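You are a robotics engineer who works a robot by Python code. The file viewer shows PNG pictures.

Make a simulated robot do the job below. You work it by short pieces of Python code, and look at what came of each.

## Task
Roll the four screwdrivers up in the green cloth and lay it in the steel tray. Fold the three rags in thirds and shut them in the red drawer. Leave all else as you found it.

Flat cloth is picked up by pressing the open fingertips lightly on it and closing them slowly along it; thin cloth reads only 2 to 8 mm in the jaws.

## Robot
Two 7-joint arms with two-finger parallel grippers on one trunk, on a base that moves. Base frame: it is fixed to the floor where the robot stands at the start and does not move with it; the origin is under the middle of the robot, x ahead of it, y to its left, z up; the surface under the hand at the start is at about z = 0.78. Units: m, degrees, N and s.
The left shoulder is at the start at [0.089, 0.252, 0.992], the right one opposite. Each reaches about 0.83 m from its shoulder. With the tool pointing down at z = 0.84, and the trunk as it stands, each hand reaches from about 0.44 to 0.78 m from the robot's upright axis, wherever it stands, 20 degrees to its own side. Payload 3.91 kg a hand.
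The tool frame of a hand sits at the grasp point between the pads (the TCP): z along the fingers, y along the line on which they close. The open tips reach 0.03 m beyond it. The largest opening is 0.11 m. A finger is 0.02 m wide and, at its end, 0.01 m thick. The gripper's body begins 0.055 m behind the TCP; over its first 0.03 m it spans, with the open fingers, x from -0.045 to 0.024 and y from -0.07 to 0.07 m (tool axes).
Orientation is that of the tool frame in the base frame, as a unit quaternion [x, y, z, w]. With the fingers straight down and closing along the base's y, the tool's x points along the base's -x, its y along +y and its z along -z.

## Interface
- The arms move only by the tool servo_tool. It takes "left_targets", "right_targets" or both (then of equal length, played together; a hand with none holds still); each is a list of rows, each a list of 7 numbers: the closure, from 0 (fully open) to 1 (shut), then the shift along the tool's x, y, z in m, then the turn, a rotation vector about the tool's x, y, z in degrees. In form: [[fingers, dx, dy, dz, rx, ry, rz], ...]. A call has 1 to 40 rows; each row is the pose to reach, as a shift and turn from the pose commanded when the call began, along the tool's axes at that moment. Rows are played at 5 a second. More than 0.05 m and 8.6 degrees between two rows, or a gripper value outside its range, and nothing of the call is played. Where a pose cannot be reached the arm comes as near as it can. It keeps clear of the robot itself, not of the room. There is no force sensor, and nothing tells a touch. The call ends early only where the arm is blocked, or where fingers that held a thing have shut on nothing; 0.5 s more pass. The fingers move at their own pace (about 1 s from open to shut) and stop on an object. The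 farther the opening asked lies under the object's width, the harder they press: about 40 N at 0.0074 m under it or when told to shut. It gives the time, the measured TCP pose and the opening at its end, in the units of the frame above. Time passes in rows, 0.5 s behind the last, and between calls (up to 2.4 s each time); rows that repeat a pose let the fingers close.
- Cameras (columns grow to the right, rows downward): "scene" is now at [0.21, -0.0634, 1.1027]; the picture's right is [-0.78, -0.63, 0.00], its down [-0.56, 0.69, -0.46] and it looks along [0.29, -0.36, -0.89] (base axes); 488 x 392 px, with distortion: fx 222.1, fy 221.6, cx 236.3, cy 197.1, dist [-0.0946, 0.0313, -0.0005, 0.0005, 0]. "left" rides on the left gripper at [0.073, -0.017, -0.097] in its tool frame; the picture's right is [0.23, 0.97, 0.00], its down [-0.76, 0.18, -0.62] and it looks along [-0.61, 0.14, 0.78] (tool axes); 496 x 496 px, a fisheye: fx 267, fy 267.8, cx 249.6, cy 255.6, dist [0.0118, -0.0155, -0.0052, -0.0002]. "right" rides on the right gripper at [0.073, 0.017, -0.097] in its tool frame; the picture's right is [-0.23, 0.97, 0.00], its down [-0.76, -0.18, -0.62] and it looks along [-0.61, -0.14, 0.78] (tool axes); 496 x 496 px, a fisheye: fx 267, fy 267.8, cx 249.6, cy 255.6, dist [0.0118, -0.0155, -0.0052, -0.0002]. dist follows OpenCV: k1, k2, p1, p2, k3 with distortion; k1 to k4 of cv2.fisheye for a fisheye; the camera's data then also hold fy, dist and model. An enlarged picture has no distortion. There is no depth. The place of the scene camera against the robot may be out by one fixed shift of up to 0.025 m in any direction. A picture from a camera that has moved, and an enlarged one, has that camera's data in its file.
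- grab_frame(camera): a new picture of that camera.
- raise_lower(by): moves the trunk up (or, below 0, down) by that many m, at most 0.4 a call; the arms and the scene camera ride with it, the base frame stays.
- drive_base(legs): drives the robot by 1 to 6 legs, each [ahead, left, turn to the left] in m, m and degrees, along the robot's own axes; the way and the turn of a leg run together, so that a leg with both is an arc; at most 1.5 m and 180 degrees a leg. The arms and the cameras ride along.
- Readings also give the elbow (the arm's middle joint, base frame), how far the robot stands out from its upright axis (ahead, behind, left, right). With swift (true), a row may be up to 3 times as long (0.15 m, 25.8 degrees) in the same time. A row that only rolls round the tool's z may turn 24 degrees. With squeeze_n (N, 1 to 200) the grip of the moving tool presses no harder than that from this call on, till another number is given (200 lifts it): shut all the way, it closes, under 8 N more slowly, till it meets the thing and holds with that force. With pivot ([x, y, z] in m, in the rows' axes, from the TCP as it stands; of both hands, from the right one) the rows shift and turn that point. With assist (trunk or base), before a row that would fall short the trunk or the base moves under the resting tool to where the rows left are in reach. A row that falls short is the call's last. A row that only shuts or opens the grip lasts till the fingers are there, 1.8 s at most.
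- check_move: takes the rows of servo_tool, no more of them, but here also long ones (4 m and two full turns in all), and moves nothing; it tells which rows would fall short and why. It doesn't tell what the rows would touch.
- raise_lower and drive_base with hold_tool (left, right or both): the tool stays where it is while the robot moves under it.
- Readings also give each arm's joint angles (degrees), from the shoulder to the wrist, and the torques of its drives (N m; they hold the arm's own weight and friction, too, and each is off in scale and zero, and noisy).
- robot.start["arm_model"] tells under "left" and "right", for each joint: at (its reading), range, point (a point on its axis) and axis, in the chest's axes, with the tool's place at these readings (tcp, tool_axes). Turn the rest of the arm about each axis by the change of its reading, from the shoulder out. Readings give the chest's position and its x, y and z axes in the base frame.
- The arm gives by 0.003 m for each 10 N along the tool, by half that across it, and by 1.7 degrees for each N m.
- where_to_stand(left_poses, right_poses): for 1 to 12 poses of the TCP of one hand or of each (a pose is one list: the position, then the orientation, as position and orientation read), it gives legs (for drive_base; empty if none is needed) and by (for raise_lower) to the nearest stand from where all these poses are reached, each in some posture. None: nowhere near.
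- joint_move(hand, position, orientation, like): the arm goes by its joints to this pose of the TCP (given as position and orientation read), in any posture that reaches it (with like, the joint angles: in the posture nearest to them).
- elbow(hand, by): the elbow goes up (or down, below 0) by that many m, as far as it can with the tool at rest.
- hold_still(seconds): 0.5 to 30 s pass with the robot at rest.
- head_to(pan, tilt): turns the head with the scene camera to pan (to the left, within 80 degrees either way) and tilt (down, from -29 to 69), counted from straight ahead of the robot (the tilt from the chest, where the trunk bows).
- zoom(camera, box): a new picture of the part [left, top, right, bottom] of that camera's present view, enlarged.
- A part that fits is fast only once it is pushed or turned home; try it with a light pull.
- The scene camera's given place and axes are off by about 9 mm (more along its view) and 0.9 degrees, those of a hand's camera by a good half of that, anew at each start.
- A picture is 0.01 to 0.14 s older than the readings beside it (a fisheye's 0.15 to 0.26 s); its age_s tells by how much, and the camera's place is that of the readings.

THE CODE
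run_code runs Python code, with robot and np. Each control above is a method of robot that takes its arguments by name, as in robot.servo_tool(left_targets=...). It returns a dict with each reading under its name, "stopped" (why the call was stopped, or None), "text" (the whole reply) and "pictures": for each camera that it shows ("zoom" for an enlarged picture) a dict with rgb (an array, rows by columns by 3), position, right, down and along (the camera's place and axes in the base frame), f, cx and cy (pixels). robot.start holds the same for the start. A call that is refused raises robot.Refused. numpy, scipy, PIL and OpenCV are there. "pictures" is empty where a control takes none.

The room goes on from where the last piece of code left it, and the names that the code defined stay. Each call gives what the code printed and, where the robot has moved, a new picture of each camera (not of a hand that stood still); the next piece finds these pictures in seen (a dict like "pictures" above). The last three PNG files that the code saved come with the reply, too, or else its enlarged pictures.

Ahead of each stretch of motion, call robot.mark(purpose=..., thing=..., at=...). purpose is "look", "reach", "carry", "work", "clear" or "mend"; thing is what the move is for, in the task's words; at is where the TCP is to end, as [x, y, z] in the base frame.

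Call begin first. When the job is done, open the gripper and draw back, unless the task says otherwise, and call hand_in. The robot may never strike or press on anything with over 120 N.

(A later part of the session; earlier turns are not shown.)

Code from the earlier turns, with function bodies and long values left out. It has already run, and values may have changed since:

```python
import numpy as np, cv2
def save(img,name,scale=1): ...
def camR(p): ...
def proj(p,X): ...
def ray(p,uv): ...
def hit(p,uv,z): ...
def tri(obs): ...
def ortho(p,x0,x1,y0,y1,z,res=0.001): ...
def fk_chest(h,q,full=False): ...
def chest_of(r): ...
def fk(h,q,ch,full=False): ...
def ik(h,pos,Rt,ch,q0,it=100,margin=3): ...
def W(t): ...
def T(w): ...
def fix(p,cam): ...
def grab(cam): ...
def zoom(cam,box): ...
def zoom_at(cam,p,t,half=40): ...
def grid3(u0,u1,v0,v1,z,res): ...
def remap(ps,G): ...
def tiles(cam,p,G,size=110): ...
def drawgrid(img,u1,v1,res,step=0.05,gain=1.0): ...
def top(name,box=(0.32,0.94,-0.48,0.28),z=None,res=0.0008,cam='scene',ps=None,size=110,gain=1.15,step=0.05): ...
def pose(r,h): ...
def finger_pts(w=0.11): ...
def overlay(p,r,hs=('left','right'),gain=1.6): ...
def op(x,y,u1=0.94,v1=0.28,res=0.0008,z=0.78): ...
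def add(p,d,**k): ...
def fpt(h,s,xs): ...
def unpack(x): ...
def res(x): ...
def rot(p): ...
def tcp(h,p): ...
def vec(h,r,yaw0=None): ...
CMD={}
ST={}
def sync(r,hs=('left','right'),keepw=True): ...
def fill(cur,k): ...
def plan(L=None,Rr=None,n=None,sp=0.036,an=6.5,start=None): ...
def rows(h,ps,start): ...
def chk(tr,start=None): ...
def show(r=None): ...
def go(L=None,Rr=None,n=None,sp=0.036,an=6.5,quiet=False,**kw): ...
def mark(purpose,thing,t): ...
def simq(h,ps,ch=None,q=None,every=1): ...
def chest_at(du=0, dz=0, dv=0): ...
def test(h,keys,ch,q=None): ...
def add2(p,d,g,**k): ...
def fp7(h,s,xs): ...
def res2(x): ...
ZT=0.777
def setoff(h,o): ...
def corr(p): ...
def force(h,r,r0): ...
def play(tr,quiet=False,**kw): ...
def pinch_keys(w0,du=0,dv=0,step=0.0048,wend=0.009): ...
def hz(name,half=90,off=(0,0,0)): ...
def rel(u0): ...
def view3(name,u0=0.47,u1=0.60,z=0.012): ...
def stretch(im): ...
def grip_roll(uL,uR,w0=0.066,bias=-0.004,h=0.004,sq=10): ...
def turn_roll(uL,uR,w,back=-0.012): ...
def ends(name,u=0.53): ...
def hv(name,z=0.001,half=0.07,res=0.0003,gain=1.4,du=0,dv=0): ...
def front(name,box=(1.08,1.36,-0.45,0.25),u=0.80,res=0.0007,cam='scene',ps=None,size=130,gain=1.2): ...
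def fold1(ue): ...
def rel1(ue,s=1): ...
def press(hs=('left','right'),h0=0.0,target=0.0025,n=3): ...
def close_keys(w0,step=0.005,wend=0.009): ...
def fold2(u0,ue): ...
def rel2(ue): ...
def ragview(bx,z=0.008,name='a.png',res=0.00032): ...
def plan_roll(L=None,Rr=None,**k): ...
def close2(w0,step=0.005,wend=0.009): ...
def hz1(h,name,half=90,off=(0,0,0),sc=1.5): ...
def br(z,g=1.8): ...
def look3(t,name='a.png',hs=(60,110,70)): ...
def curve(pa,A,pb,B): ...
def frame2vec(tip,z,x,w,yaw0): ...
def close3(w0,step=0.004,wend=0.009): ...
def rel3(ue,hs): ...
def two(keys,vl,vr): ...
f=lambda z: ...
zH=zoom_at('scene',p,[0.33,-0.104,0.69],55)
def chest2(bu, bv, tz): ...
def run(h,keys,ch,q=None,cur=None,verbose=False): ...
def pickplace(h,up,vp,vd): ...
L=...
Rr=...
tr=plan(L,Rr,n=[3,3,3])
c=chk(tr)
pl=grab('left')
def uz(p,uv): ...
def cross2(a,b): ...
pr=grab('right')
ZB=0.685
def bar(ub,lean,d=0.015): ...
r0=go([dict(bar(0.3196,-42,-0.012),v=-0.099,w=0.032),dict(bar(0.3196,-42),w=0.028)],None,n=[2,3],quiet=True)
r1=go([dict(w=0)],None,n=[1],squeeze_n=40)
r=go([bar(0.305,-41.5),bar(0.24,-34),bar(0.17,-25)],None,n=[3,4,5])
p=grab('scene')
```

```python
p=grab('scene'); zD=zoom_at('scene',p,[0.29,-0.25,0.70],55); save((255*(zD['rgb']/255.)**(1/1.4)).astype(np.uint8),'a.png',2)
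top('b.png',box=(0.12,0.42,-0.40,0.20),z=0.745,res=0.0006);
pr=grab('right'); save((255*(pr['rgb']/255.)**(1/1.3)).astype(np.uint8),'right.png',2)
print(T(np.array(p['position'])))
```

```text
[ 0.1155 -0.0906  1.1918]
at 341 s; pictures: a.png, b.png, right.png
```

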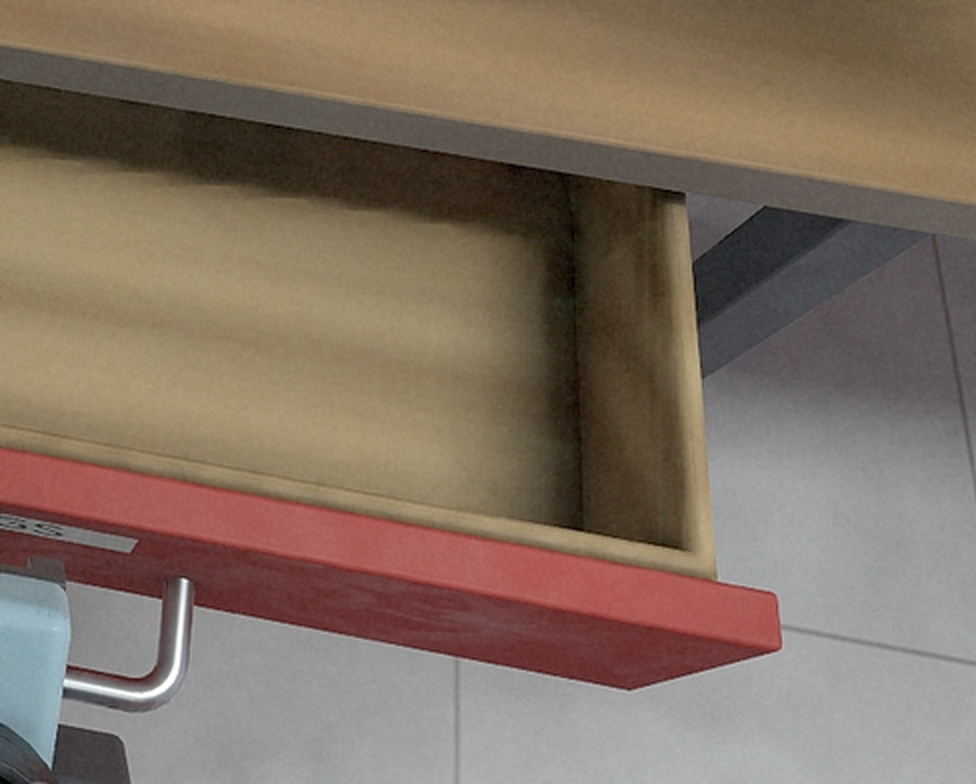

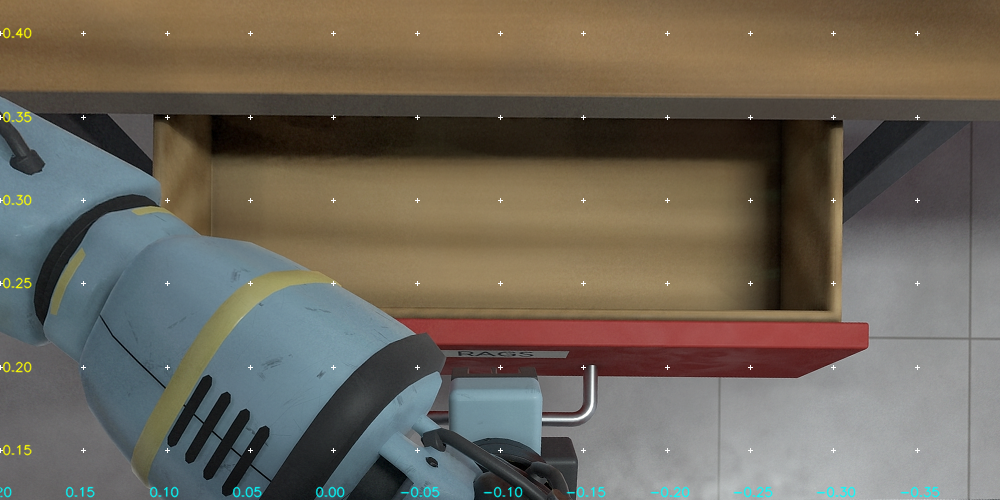

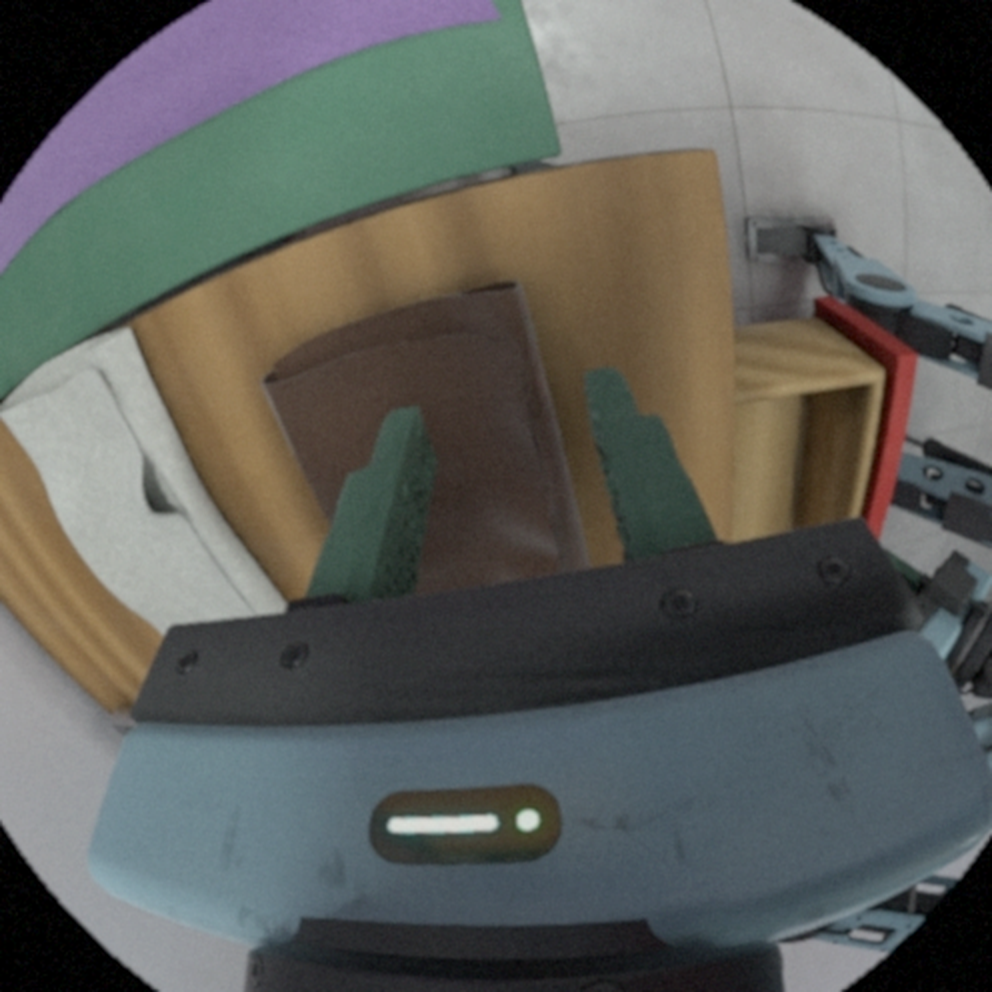

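```python
def tri2(a,b):
    (o1,d1),(o2,d2)=a,b
    t=np.linalg.lstsq(np.stack([d1,-d2],1),o2-o1,rcond=None)[0]; return np.round(o1+t[0]*d1,4),np.round(o2+t[1]*d2,4)
print('inner top corner',tri2(uz(zD,(690/2,551/2)),uz(pr,(873/2,386/2))))
print('panel top outer',tri2(uz(zD,(780/2,650/2)),uz(pr,(916/2,356/2))))
print('panel top inner',tri2(uz(zD,(777/2,594/2)),uz(pr,(897/2,355/2))))
print('panel bottom outer',tri2(uz(zD,(630/2,689/2)),uz(pr,(824/2,298/2))))
o,d=uz(zD,(579/2,400/2))
for vv in (-0.298,-0.302,-0.306): print(vv,np.round(o+d*(vv-o[1])/d[1],4))
o,d=uz(pr,(803/2,450/2))
for uu in (0.232,0.236): print(uu,np.round(o+d*(uu-o[0])/d[0],4))
```

```text
inner top corner (array([ 0.2379, -0.3049,  0.7295]), array([ 0.2397, -0.3032,  0.7292]))
panel top outer (array([ 0.213 , -0.3247,  0.7363]), array([ 0.2146, -0.3229,  0.7358]))
panel top inner (array([ 0.2284, -0.3257,  0.736 ]), array([ 0.2295, -0.3245,  0.7356]))
panel bottom outer (array([ 0.2134, -0.3259,  0.632 ]), array([ 0.2182, -0.3212,  0.6308]))
-0.298 [ 0.2989 -0.298   0.6708]
-0.302 [ 0.3024 -0.302   0.6607]
-0.306 [ 0.306  -0.306   0.6507]
0.232 [ 0.232  -0.1992  0.6382]
0.236 [ 0.236  -0.2045  0.6452]
at 341 s; pictures: none, as the robot has not moved
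```

```python
mark('work','red drawer',[0.106,-0.099,-0.106])
tr=plan([bar(0.137,-20),bar(0.102,-15)],None,n=[3,3]); c=chk(tr); print(c); assert 'every row' in c
r=go([bar(0.143,-21)],None,n=[3]); F=force('left',r,r1); print('F',F.round(1))
if vec('left',r,-90)[0]-CMD['left'][0]<0.0095:
    r=go([bar(0.121,-18)],None,n=[2]); print('F',force('left',r,r1).round(1))
    if vec('left',r,-90)[0]-CMD['left'][0]<0.0095:
        r=go([bar(0.100,-15)],None,n=[2]); print('F',force('left',r,r1).round(1))
top('b.png',box=(0.08,0.42,-0.40,0.20),z=0.736,res=0.0006);
```

```text
every row is in reach
3 rows
L at [ 0.154  -0.0955 -0.104 ] [-89.5 -22.3  -0.6] w 0.0096 err mm [5.6 3.5 2. ] [ 0.5 -1.3 -0.6] q [  88    3 -114  126   32 -105   38] tq [ 3.6 -6.9  2.3  7.7  1.3  2.5]
R at [ 0.4349 -0.3709  0.0549] [90.   0.1  0.1] w 0.0459 err mm [-0.1  1.1 -0.1] [-0.   0.1  0.1] q [104  49 -73 100  80 -96 -41] tq [18.3  1.3  8.5  0.8  0.  -0.1]
t 341.9 base [-0.096 -0.092] -22.6 chest [-0.041 -0.092  1.097] stopped: None
F [14.8  5.7  4.3]
2 rows
L at [ 0.132  -0.0952 -0.1041] [-89.5 -19.1  -0.7] w 0.0096 err mm [6.4 3.8 2.1] [ 0.5 -1.1 -0.7] q [  87    2 -114  127   34 -106   39] tq [ 3.3 -7.4  2.4  7.4  1.1  2.6]
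R at [ 0.4349 -0.3709  0.0548] [90.   0.1  0.1] w 0.0459 err mm [-0.1  1.1 -0.2] [-0.   0.1  0.1] q [104  49 -73 100  80 -96 -41] tq [18.6  1.2  8.6  0.8  0.  -0.1]
t 342.7 base [-0.096 -0.092] -22.6 chest [-0.041 -0.092  1.097] stopped: None
F [14.8  6.1  4.1]
2 rows
L at [ 0.1098 -0.0948 -0.1042] [-89.6 -16.4  -0.5] w 0.0096 err mm [5.9 4.2 2.3] [ 0.4 -1.4 -0.5] q [  85    2 -114  128   35 -106   40] tq [ 3.  -7.4  2.2  6.7  1.1  2.5]
R at [ 0.4349 -0.371   0.0549] [90.   0.1  0.1] w 0.0459 err mm [-0.1  1.  -0.1] [-0.   0.1  0.1] q [104  49 -73 100  80 -96 -41] tq [18.5  1.4  8.5  0.8  0.  -0.1]
t 343.5 base [-0.096 -0.092] -22.6 chest [-0.041 -0.092  1.097] stopped: None
F [14.4  5.8  5.2]
at 343 s; pictures: scene, left, b.png
```

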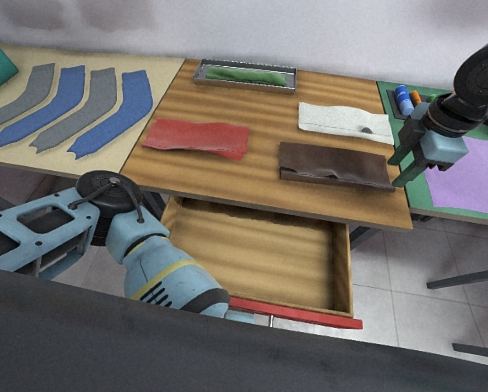

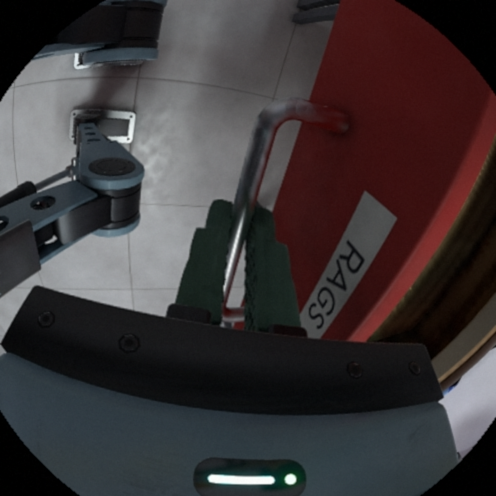

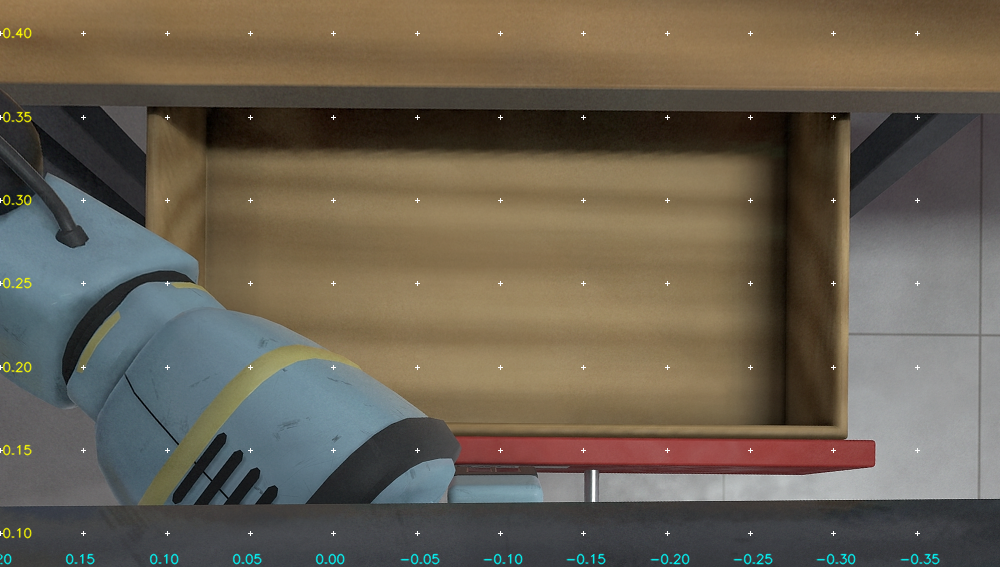

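```python
mark('clear','red drawer',[0.10,-0.096,-0.03])
L=[dict(u=0.108,v=-0.096,h=-0.104,lean=-16,w=0.022),dict(u=0.098,h=-0.06,lean=-15,w=0.024),dict(u=0.125,h=-0.012,lean=-11,w=0.03)]
tr=plan(L,None,n=[2,2,2]); 
L2=L+[dict(u=0.25,v=-0.115,h=0.05,lean=-5,w=0.04),dict(u=0.39,v=-0.15,h=0.055,lean=-1,w=0.044),dict(u=0.445,v=-0.162,h=0.032,lean=0)]
R2=[{}, {}, {}, {},dict(u=0.445,v=-0.369,h=0.045,w=0.044),dict(u=0.452,v=-0.368,h=0.032)]
tr=plan(L2,R2,n=[2,2,2,4,4,3]); c=chk(tr); print(c); assert 'every row' in c
a={h:p[:6] for h,p in tr.items()}; b={h:p[6:] for h,p in tr.items()}
mark('reach','brown rag',[0.448,-0.265,0.032])
r=play(tr)
hv('b.png',half=0.07,z=0.004,du=0.01)
hz('a.png',half=100,off=(0.01,0,-0.03))
```

```text
every row is in reach
18 rows
L at [ 0.4448 -0.1607  0.0322] [-90.3   0.3  -0.2] w 0.0446 err mm [-0.2  1.3  0.2] [-0.3  0.3 -0.2] q [114  -4 -89  64  83 -88 -23] tq [20.   0.   6.   1.9 -0.2  0. ]
R at [ 0.452  -0.3673  0.0322] [90.   0.1  0.1] w 0.0429 err mm [-0.   0.7  0.2] [-0.   0.1  0.1] q [102  46 -74  95  78 -94 -43] tq [18.8  1.2  8.4  1.2  0.  -0. ]
t 347.5 base [-0.096 -0.092] -22.6 chest [-0.041 -0.092  1.098] stopped: None
at 347 s; pictures: scene, right, left, b.png, a.png
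```

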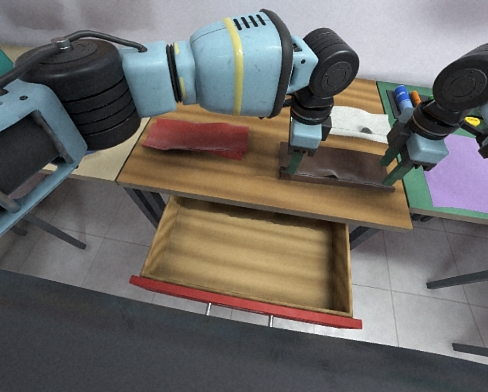

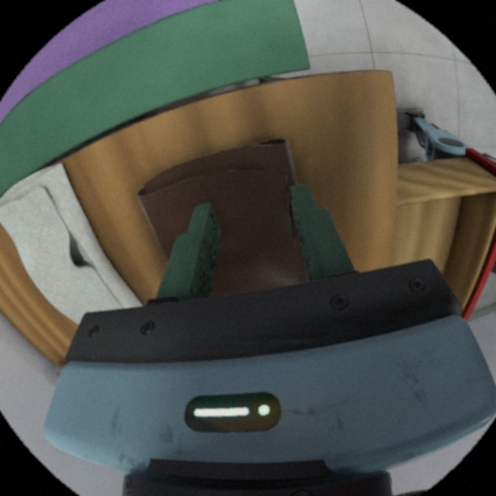

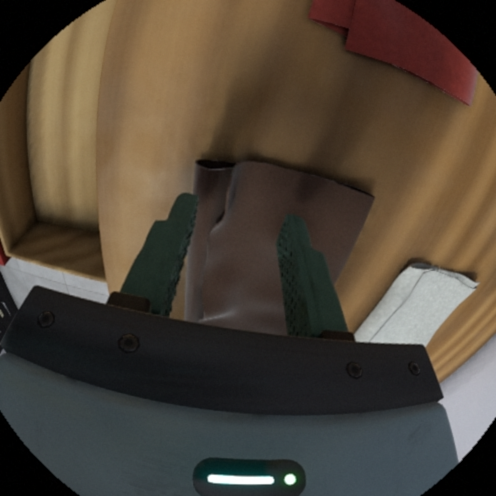

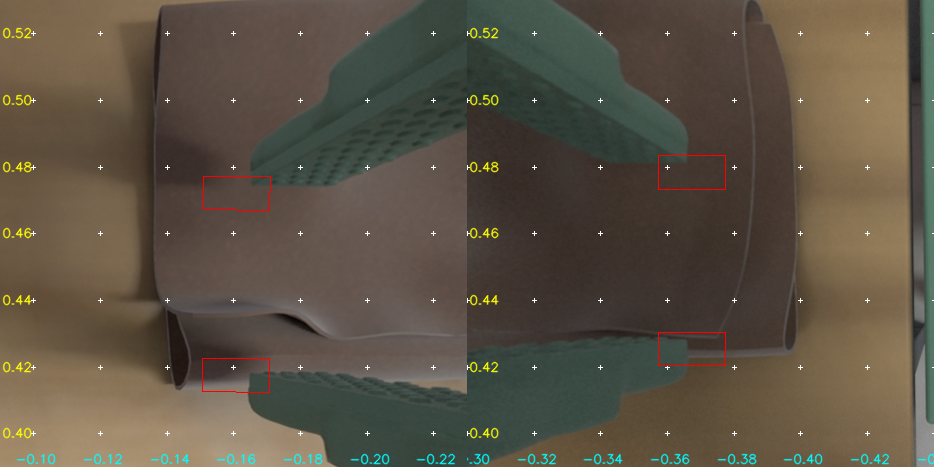

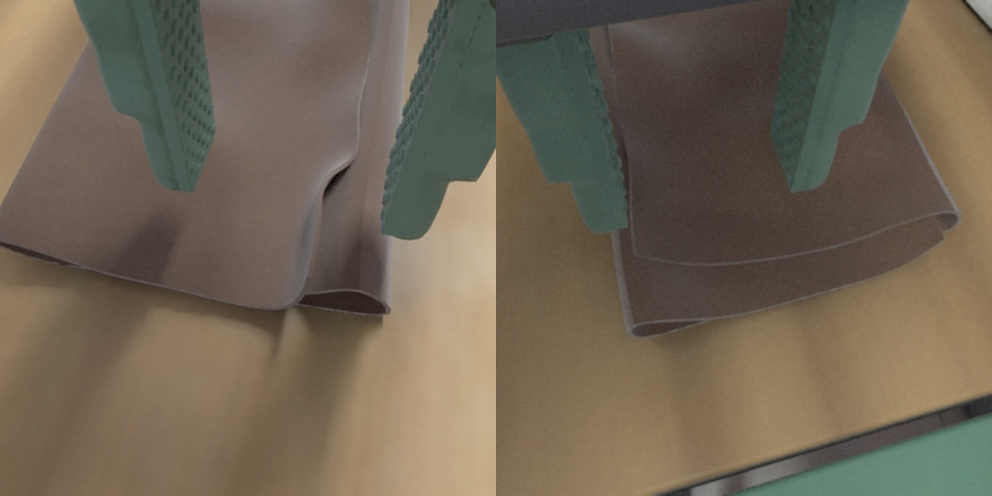

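```python
W0=0.048
mark('reach','brown rag',[0.475,-0.265,0.0])
r=go([dict(u=0.449,v=-0.168,h=0.018,w=W0,lean=-1),dict(h=0.008)],[dict(u=0.458,v=-0.361,h=0.018,w=W0,lean=0),dict(h=0.008)],n=[2,2],quiet=True)
r=press(h0=-0.0005,target=0.0035,n=2); show(r)
hz('a.png',half=90,off=(0.0,0,0))
```

```text
press {'left': (np.float64(4.3), np.float64(-0.0005)), 'right': (np.float64(2.4), np.float64(-0.0005))}
press {'left': (np.float64(4.3), np.float64(-0.0005)), 'right': (np.float64(3.3), np.float64(-0.0016))}
L at [ 0.4487 -0.1669  0.0038] [-90.3  -1.2  -0.2] w 0.0475 err mm [-0.3  1.1  4.3] [-0.3 -0.2 -0.2] q [112  -5 -92  62  82 -84 -23] tq [15.8 -0.9  4.   1.  -0.1  0.2]
R at [ 0.4575 -0.3603  0.0017] [89.9 -0.2  0.1] w 0.0479 err mm [-0.5  0.7  3.3] [-0.1 -0.2  0.1] q [100  44 -74  92  75 -91 -44] tq [15.6  1.2  6.2  1.1  0.1  0. ]
t 349.9 base [-0.096 -0.092] -22.6 chest [-0.042 -0.092  1.098] stopped: None
at 350 s; pictures: scene, right, left, a.png
```

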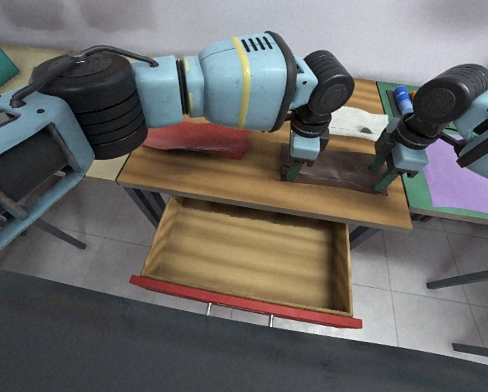

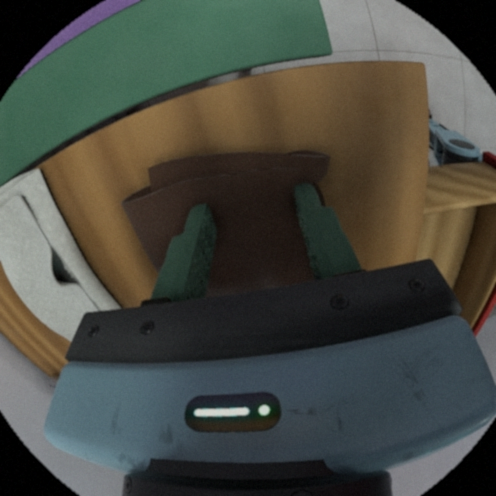

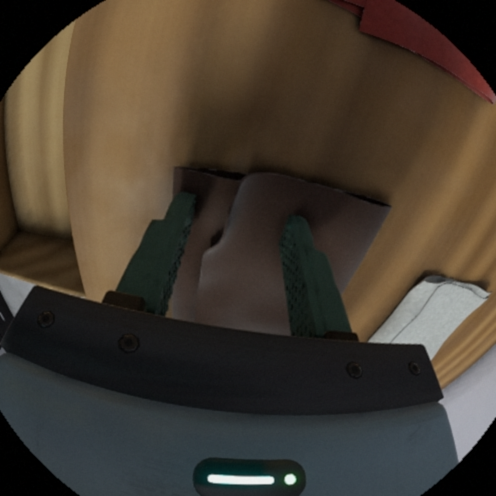

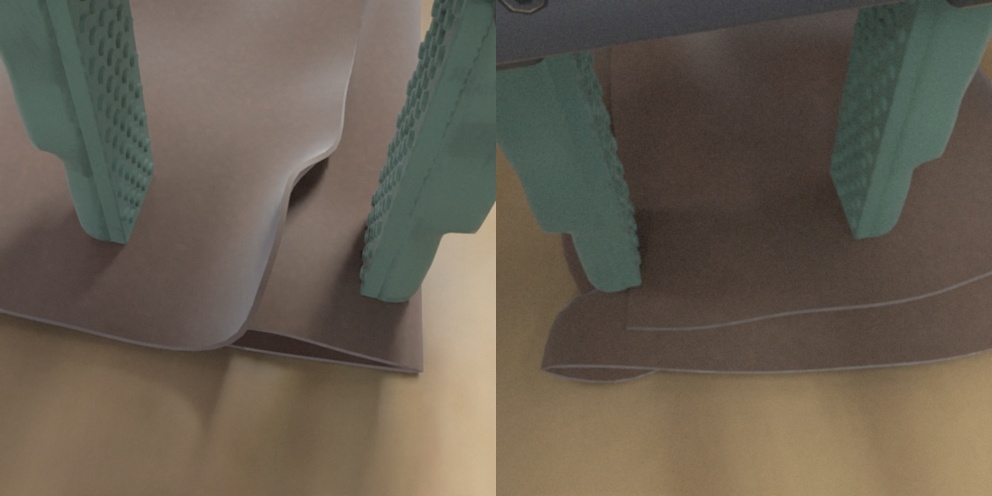

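```python
def sweep_keys(w0,dlean=0,step=0.005,wend=0.013,wf=0.005):
    n=int(np.ceil((w0-wend)/step)); dw=(w0-wend)/n
    ks=[dict(w=w0-dw*(i+1),du=dw/2,dlean=dlean/n) for i in range(n)]
    return ks+[dict(w=0,du=(wend-wf)/2),{},{}]
kl=sweep_keys(W0,-1.5); kr=sweep_keys(W0,0)
r=go(kl,kr,n=[1]*len(kl),squeeze_n=40)
hz('a.png',half=80,off=(0.0,0,0.005))
top('b.png',box=(0.38,0.58,-0.44,-0.10),z=ZT+0.004,res=0.0004,size=80,gain=1.5,step=0.02);
```

```text
11 rows
L at [ 0.4689 -0.1681  0.0037] [-90.3  -2.4  -0.1] w 0.0053 err mm [-1.6 -0.1  4.2] [-0.3  0.1 -0.1] q [112  -7 -92  56  81 -84 -27] tq [17.   0.2  3.5  1.  -0.5  0.3]
R at [ 0.4774 -0.3591  0.0026] [90.2 -0.1 -0.2] w 0.0076 err mm [-2.1  1.9  4.2] [ 0.2 -0.1 -0.2] q [101  42 -76  87  76 -90 -47] tq [16.6  1.1  6.   0.5 -0.2  0.5]
t 352.2 base [-0.096 -0.092] -22.6 chest [-0.043 -0.092  1.098] stopped: None
at 352 s; pictures: scene, right, left, a.png, b.png
```

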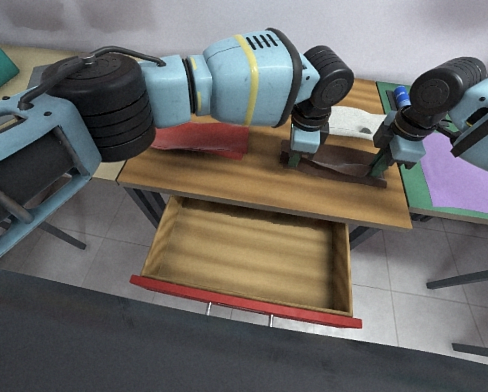

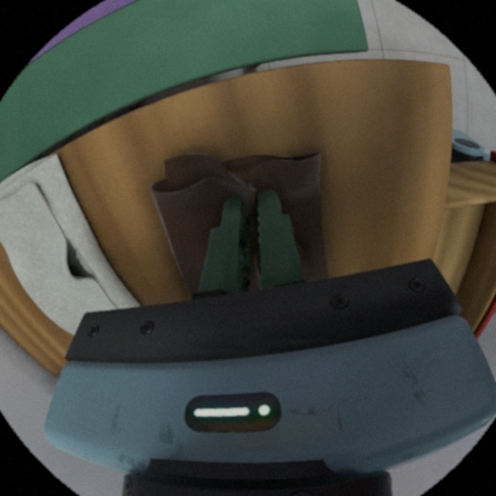

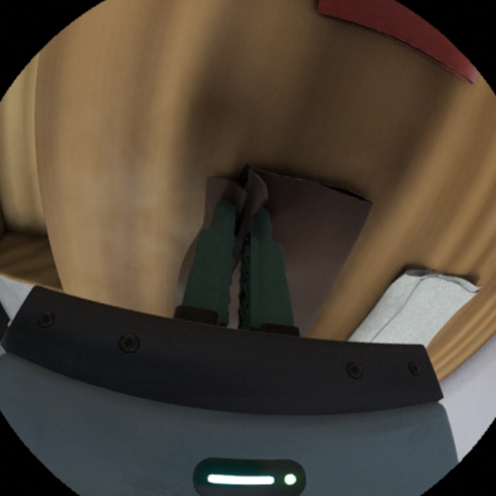

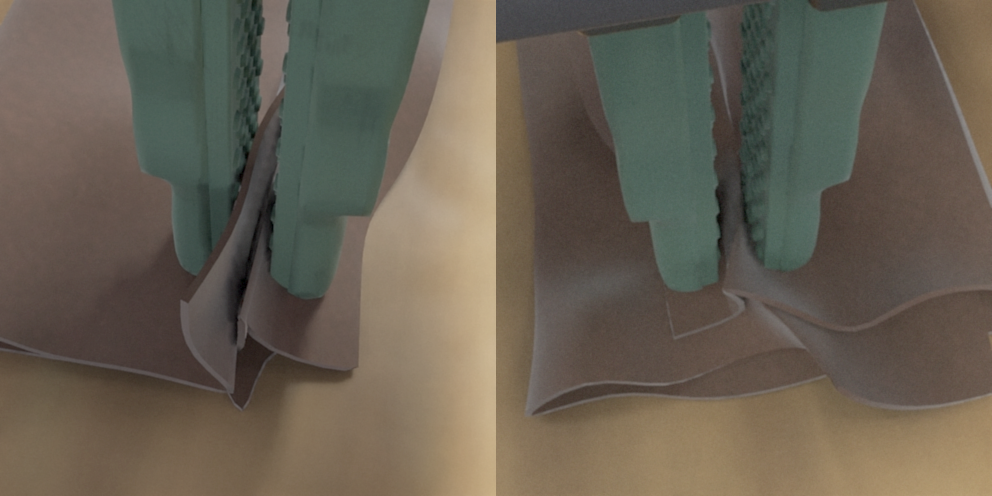

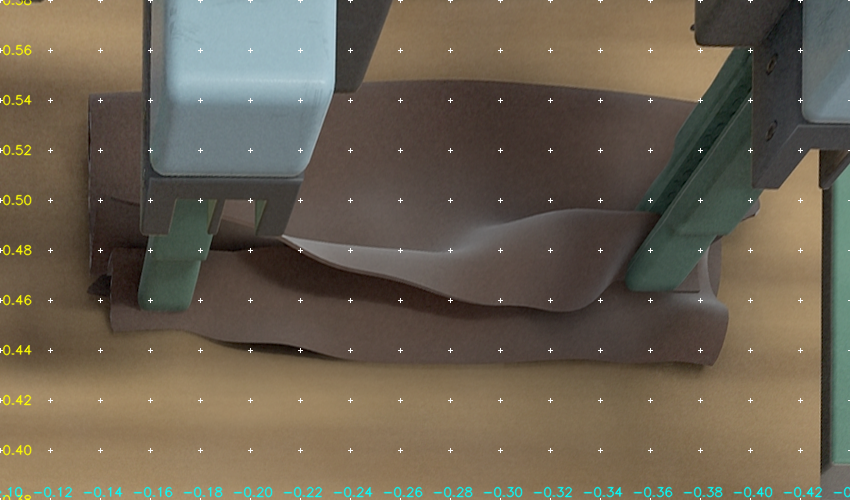

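```python
p=grab('right'); c=CMD['right']; z=zoom_at('right',p,[c[0],c[1]-0.015,ZT+0.005],45)
im=z['rgb'][::-1,::-1].astype(float); im=cv2.GaussianBlur(im,(0,0),1.0); lo,hi=np.percentile(im,1),np.percentile(im,99); a=np.clip((im-lo)/(hi-lo),0,1)**0.7
p=grab('left'); c=CMD['left']; z=zoom_at('left',p,[c[0],c[1]+0.015,ZT+0.008],45)
im=z['rgb'][::-1,::-1].astype(float); lo,hi=np.percentile(im,1),np.percentile(im,99); b=np.clip((im-lo)/(hi-lo),0,1)**0.6
save((255*np.hstack([b,a])).astype(np.uint8),'a.png',1.4)
p=grab('scene'); z=zoom_at('scene',p,[0.47,-0.33,ZT+0.005],42); save((255*(z['rgb']/255.)**(1/1.7)).astype(np.uint8),'b.png',2)
```

```text
at 352 s; pictures: a.png, b.png
```

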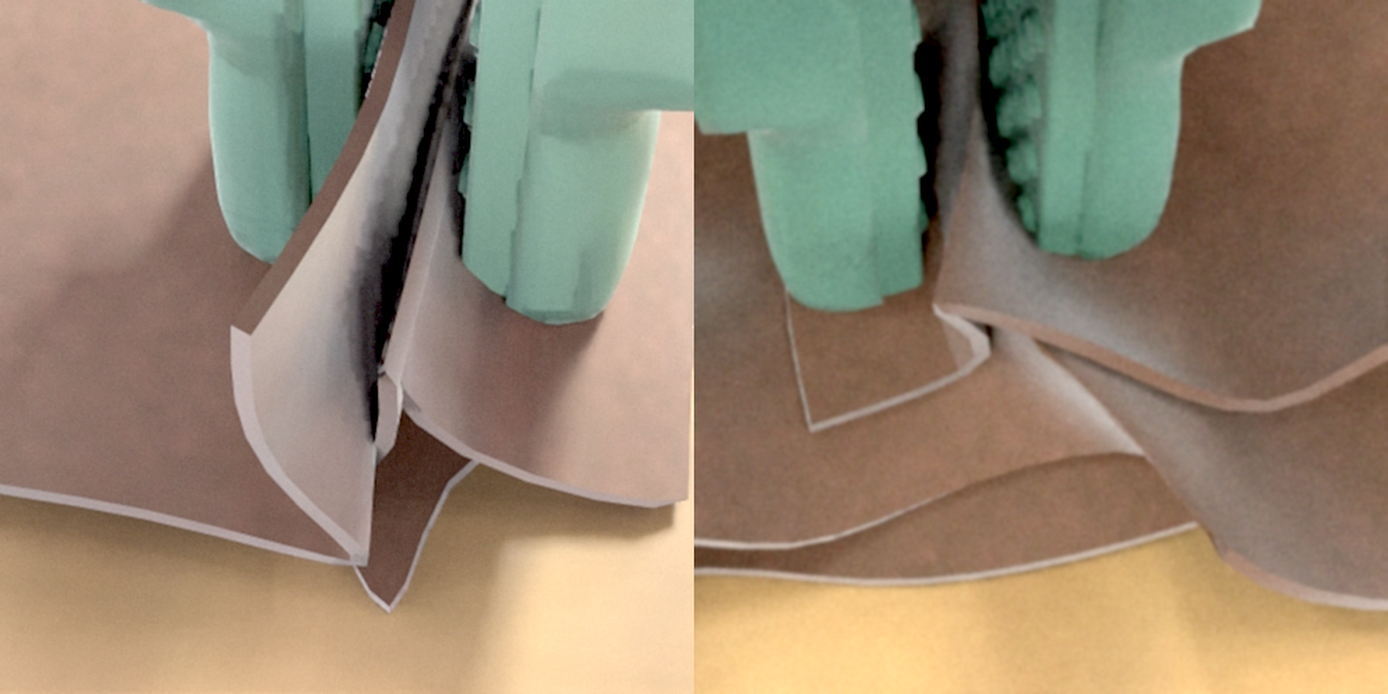

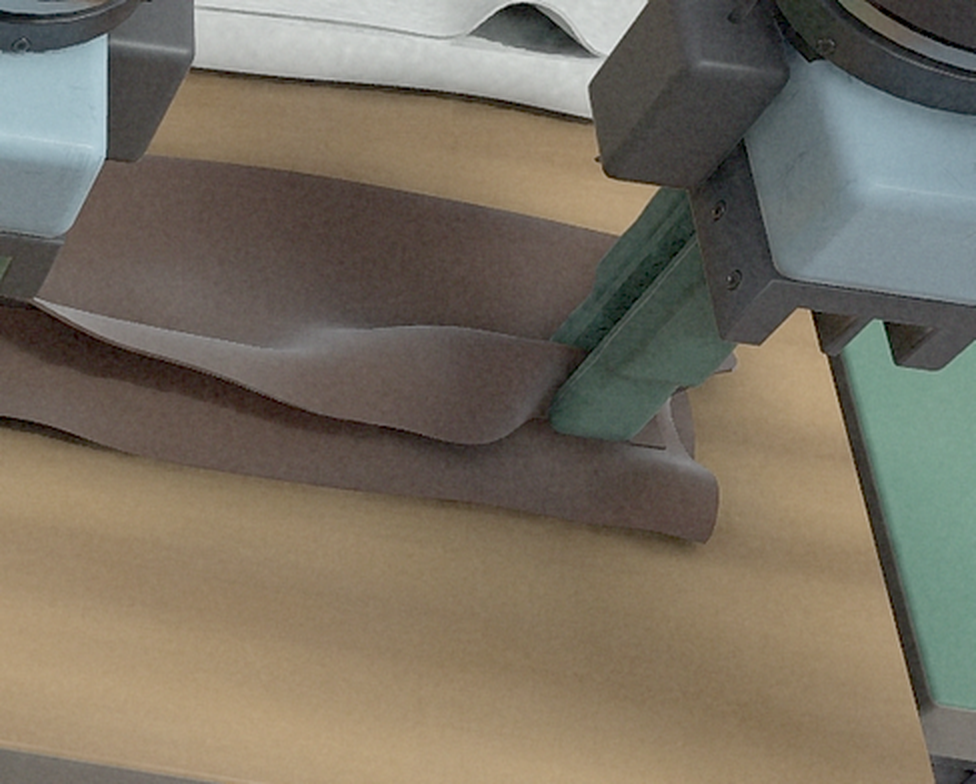

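```python
def spread_keys(w1,w0,dlean=0,step=0.006):
    ks=[dict(w=0.014,du=-(0.014-w0)/2)]; n=int(np.ceil((w1-0.014)/step)); dw=(w1-0.014)/n
    return ks+[dict(w=0.014+dw*(i+1),du=-dw/2,dlean=dlean/n) for i in range(n)]
mark('mend','brown rag',[0.452,-0.265,0.0])
kl=spread_keys(0.046,0.0053,1.2); kr=spread_keys(0.046,0.0076,0)
r=go(kl+[{}],kr+[{}],n=[1]*(len(kl)+1))
hz('a.png',half=90,off=(0.0,0,0.0))
top('b.png',box=(0.38,0.58,-0.44,-0.10),z=ZT+0.004,res=0.0004,size=80,gain=1.5,step=0.02);
```

```text
8 rows
L at [ 0.4502 -0.1672  0.0039] [-90.1  -1.5   0.2] w 0.0459 err mm [0.  0.8 4.4] [-0.1 -0.2  0.2] q [112  -5 -91  62  81 -85 -23] tq [15.5 -0.4  3.9  1.4  0.4 -0.3]
R at [ 0.4608 -0.3594  0.0018] [90.2 -0.3  0.3] w 0.0455 err mm [0.5 1.6 3.4] [ 0.2 -0.3  0.3] q [100  44 -76  92  75 -91 -44] tq [15.3  1.8  6.2  1.1  0.2 -0.4]
t 354.0 base [-0.096 -0.092] -22.6 chest [-0.042 -0.092  1.098] stopped: None
at 354 s; pictures: scene, right, left, a.png, b.png
```

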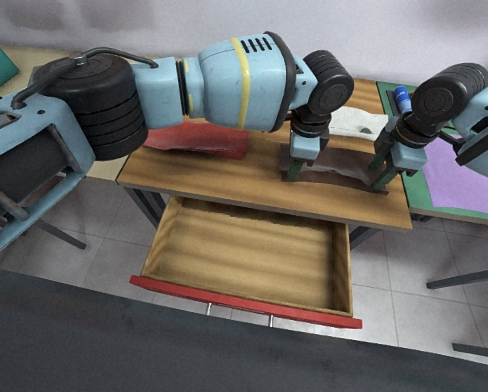

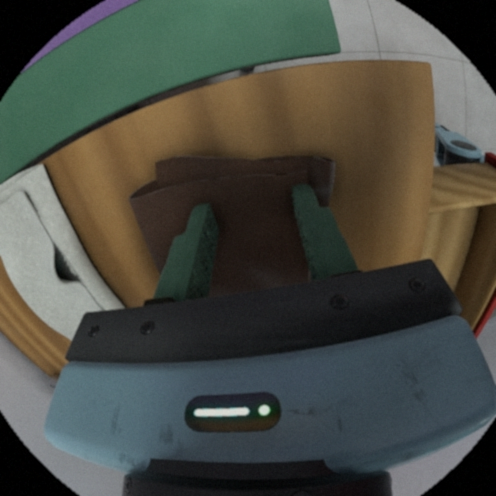

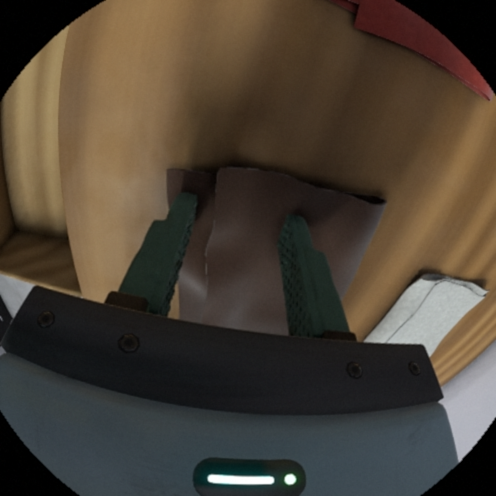

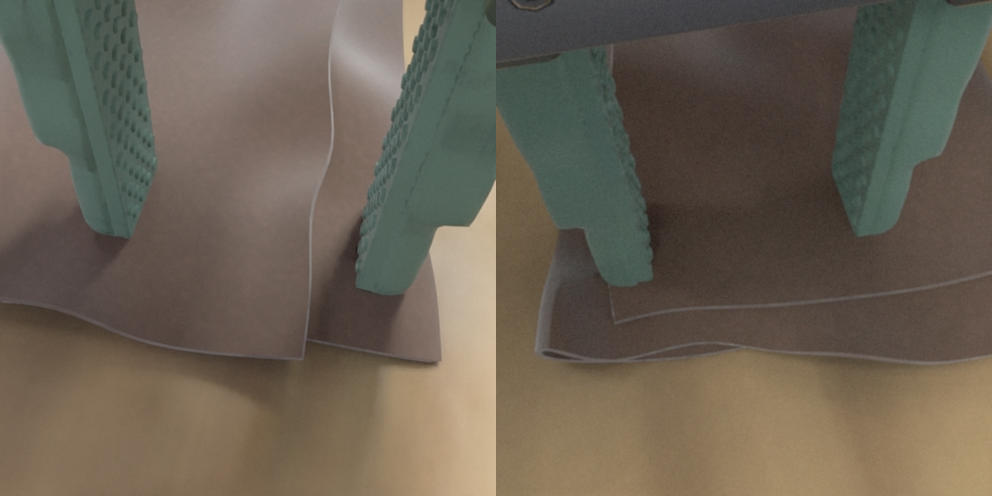

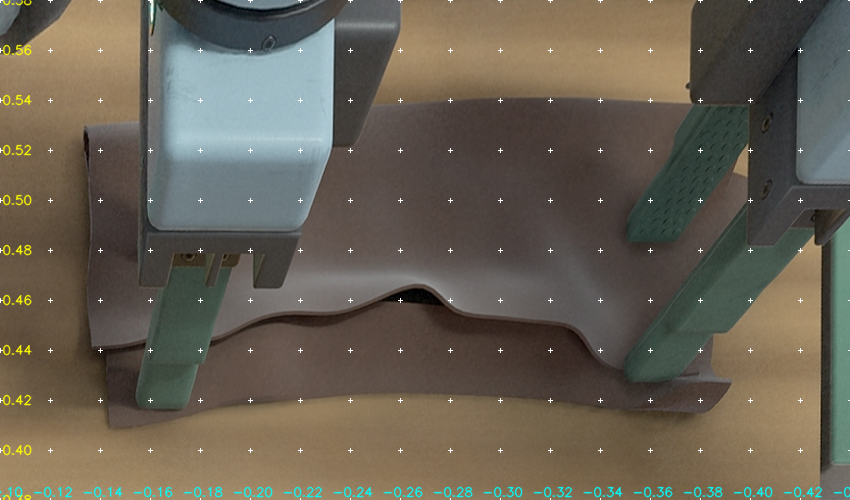

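```python
mark('reach','brown rag',[0.434,-0.265,0.016])
r=go([dict(h=0.014,lean=-1.5),dict(u=0.433,h=0.018,w=0.058,lean=-2.3)],[dict(h=0.013),dict(u=0.435,h=0.017,w=0.056,lean=-2.3)],n=[2,2])
hv('b.png',half=0.07,z=0.004,du=0.02)
hz('a.png',half=90,off=(0.0,0,-0.012))
```

```text
4 rows
L at [ 0.4328 -0.1682  0.0181] [-90.3  -2.2  -0. ] w 0.0584 err mm [-0.2 -0.2  0.1] [-0.3  0.1 -0. ] q [113  -3 -91  68  80 -86 -18] tq [19.4 -1.1  6.9  1.2 -0.1 -0. ]
R at [ 0.4343 -0.3601  0.0171] [90.2 -2.4 -0.1] w 0.0561 err mm [-0.7  0.9  0.1] [ 0.2 -0.1 -0.1] q [100  48 -74 101  75 -91 -39] tq [18.4  1.3  8.5  1.   0.  -0.1]
t 355.8 base [-0.096 -0.092] -22.6 chest [-0.041 -0.092  1.098] stopped: None
at 356 s; pictures: scene, right, left, b.png, a.png
```

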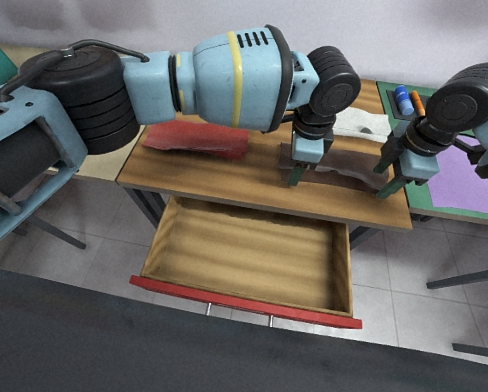

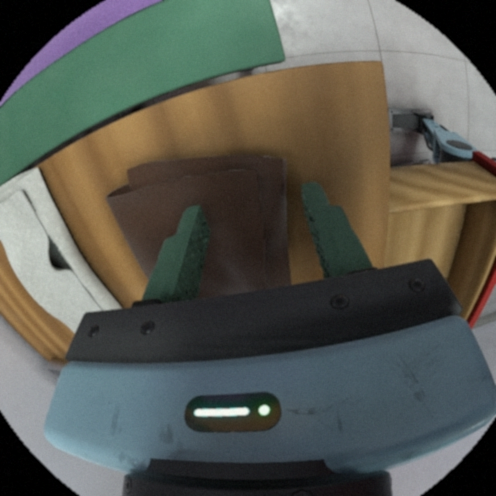

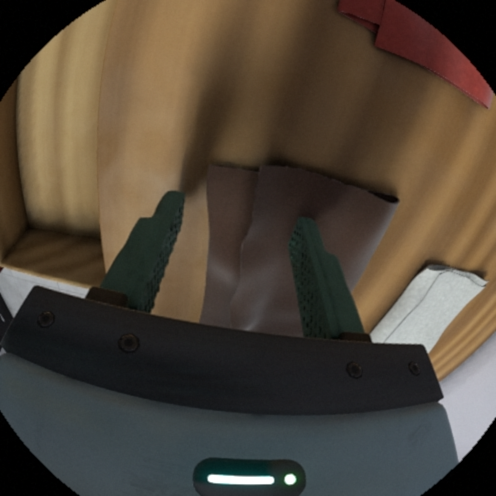

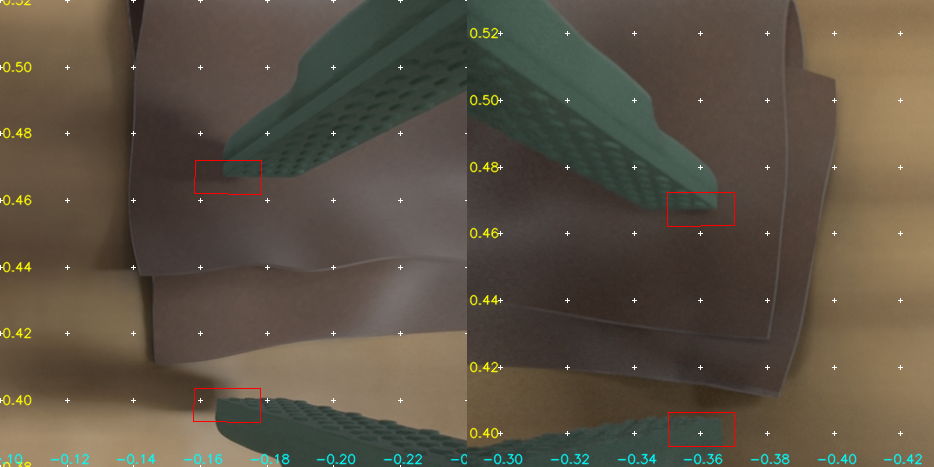

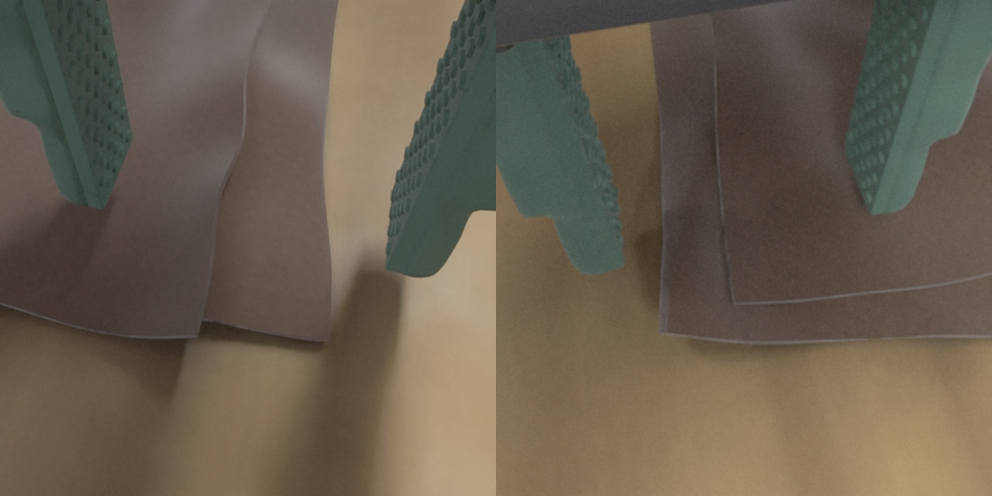

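```python
def ln(w,t=0.0033): return max(-8.0,-np.degrees(np.arcsin(t/(w+0.007))))
def scoop_keys(w0,n=9,wend=0.013,wf=0.005):
    dw=(w0-wend)/n
    ks=[dict(w=w0-dw*(i+1),du=dw/2,lean=ln(w0-dw*(i+1))) for i in range(n)]
    return ks+[dict(w=0,du=(wend-wf)/2),{},{}]
mark('reach','brown rag',[0.462,-0.265,0.0])
r=go([dict(u=0.436,h=0.007,w=0.058,lean=ln(0.058))],[dict(u=0.435,h=0.006,w=0.056,lean=ln(0.056))],n=[2],quiet=True)
r=go([dict(h=-0.0003)],[dict(h=-0.0025)],n=[2])
e=[vec(h,r,CMD[h][3])[2]-CMD[h][2] for h in ('left','right')]; print(e)
assert min(e)>0.0015
kl=scoop_keys(0.058); kr=scoop_keys(0.056)
r=go(kl,kr,n=[1]*len(kl),squeeze_n=40)
hz('a.png',half=80,off=(0.0,0,0.005))
top('b.png',box=(0.38,0.58,-0.44,-0.10),z=ZT+0.004,res=0.0004,size=80,gain=1.5,step=0.02);
```

```text
2 rows
L at [ 0.4357 -0.1679  0.0027] [-90.3  -3.   -0.1] w 0.0584 err mm [-0.3  0.1  3. ] [-0.3 -0.  -0.1] q [112  -4 -92  68  80 -84 -18] tq [17.  -0.4  4.6  1.7 -0.1  0.3]
R at [ 0.4342 -0.3597  0.0004] [90.  -3.1 -0.1] w 0.0561 err mm [-0.8  1.3  2.9] [-0.  -0.1 -0.1] q [ 98  48 -75 101  73 -89 -39] tq [14.5  1.6  6.6  1.2  0.   0.5]
t 357.6 base [-0.096 -0.092] -22.6 chest [-0.042 -0.092  1.097] stopped: None
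[np.float64(0.0030399443817467394), np.float64(0.0029443556443556323)]
12 rows
L at [ 0.4605 -0.1698  0.0049] [-90.2  -8.4   0.4] w 0.0073 err mm [-2.  -1.8  5.2] [-0.2 -0.4  0.4] q [113  -4 -93  66  76 -81 -19] tq [15.4  1.   3.3  0.6 -0.5 -0.1]
R at [ 0.4592 -0.3597  0.002 ] [89.8 -8.2 -0.2] w 0.0053 err mm [-1.3  1.3  4.5] [-0.2 -0.2 -0.2] q [ 99  48 -76 100  69 -85 -39] tq [15.8  1.7  6.7  0.1 -0.2  0. ]
t 360.1 base [-0.096 -0.092] -22.6 chest [-0.043 -0.092  1.097] stopped: None
at 360 s; pictures: scene, right, left, a.png, b.png
```

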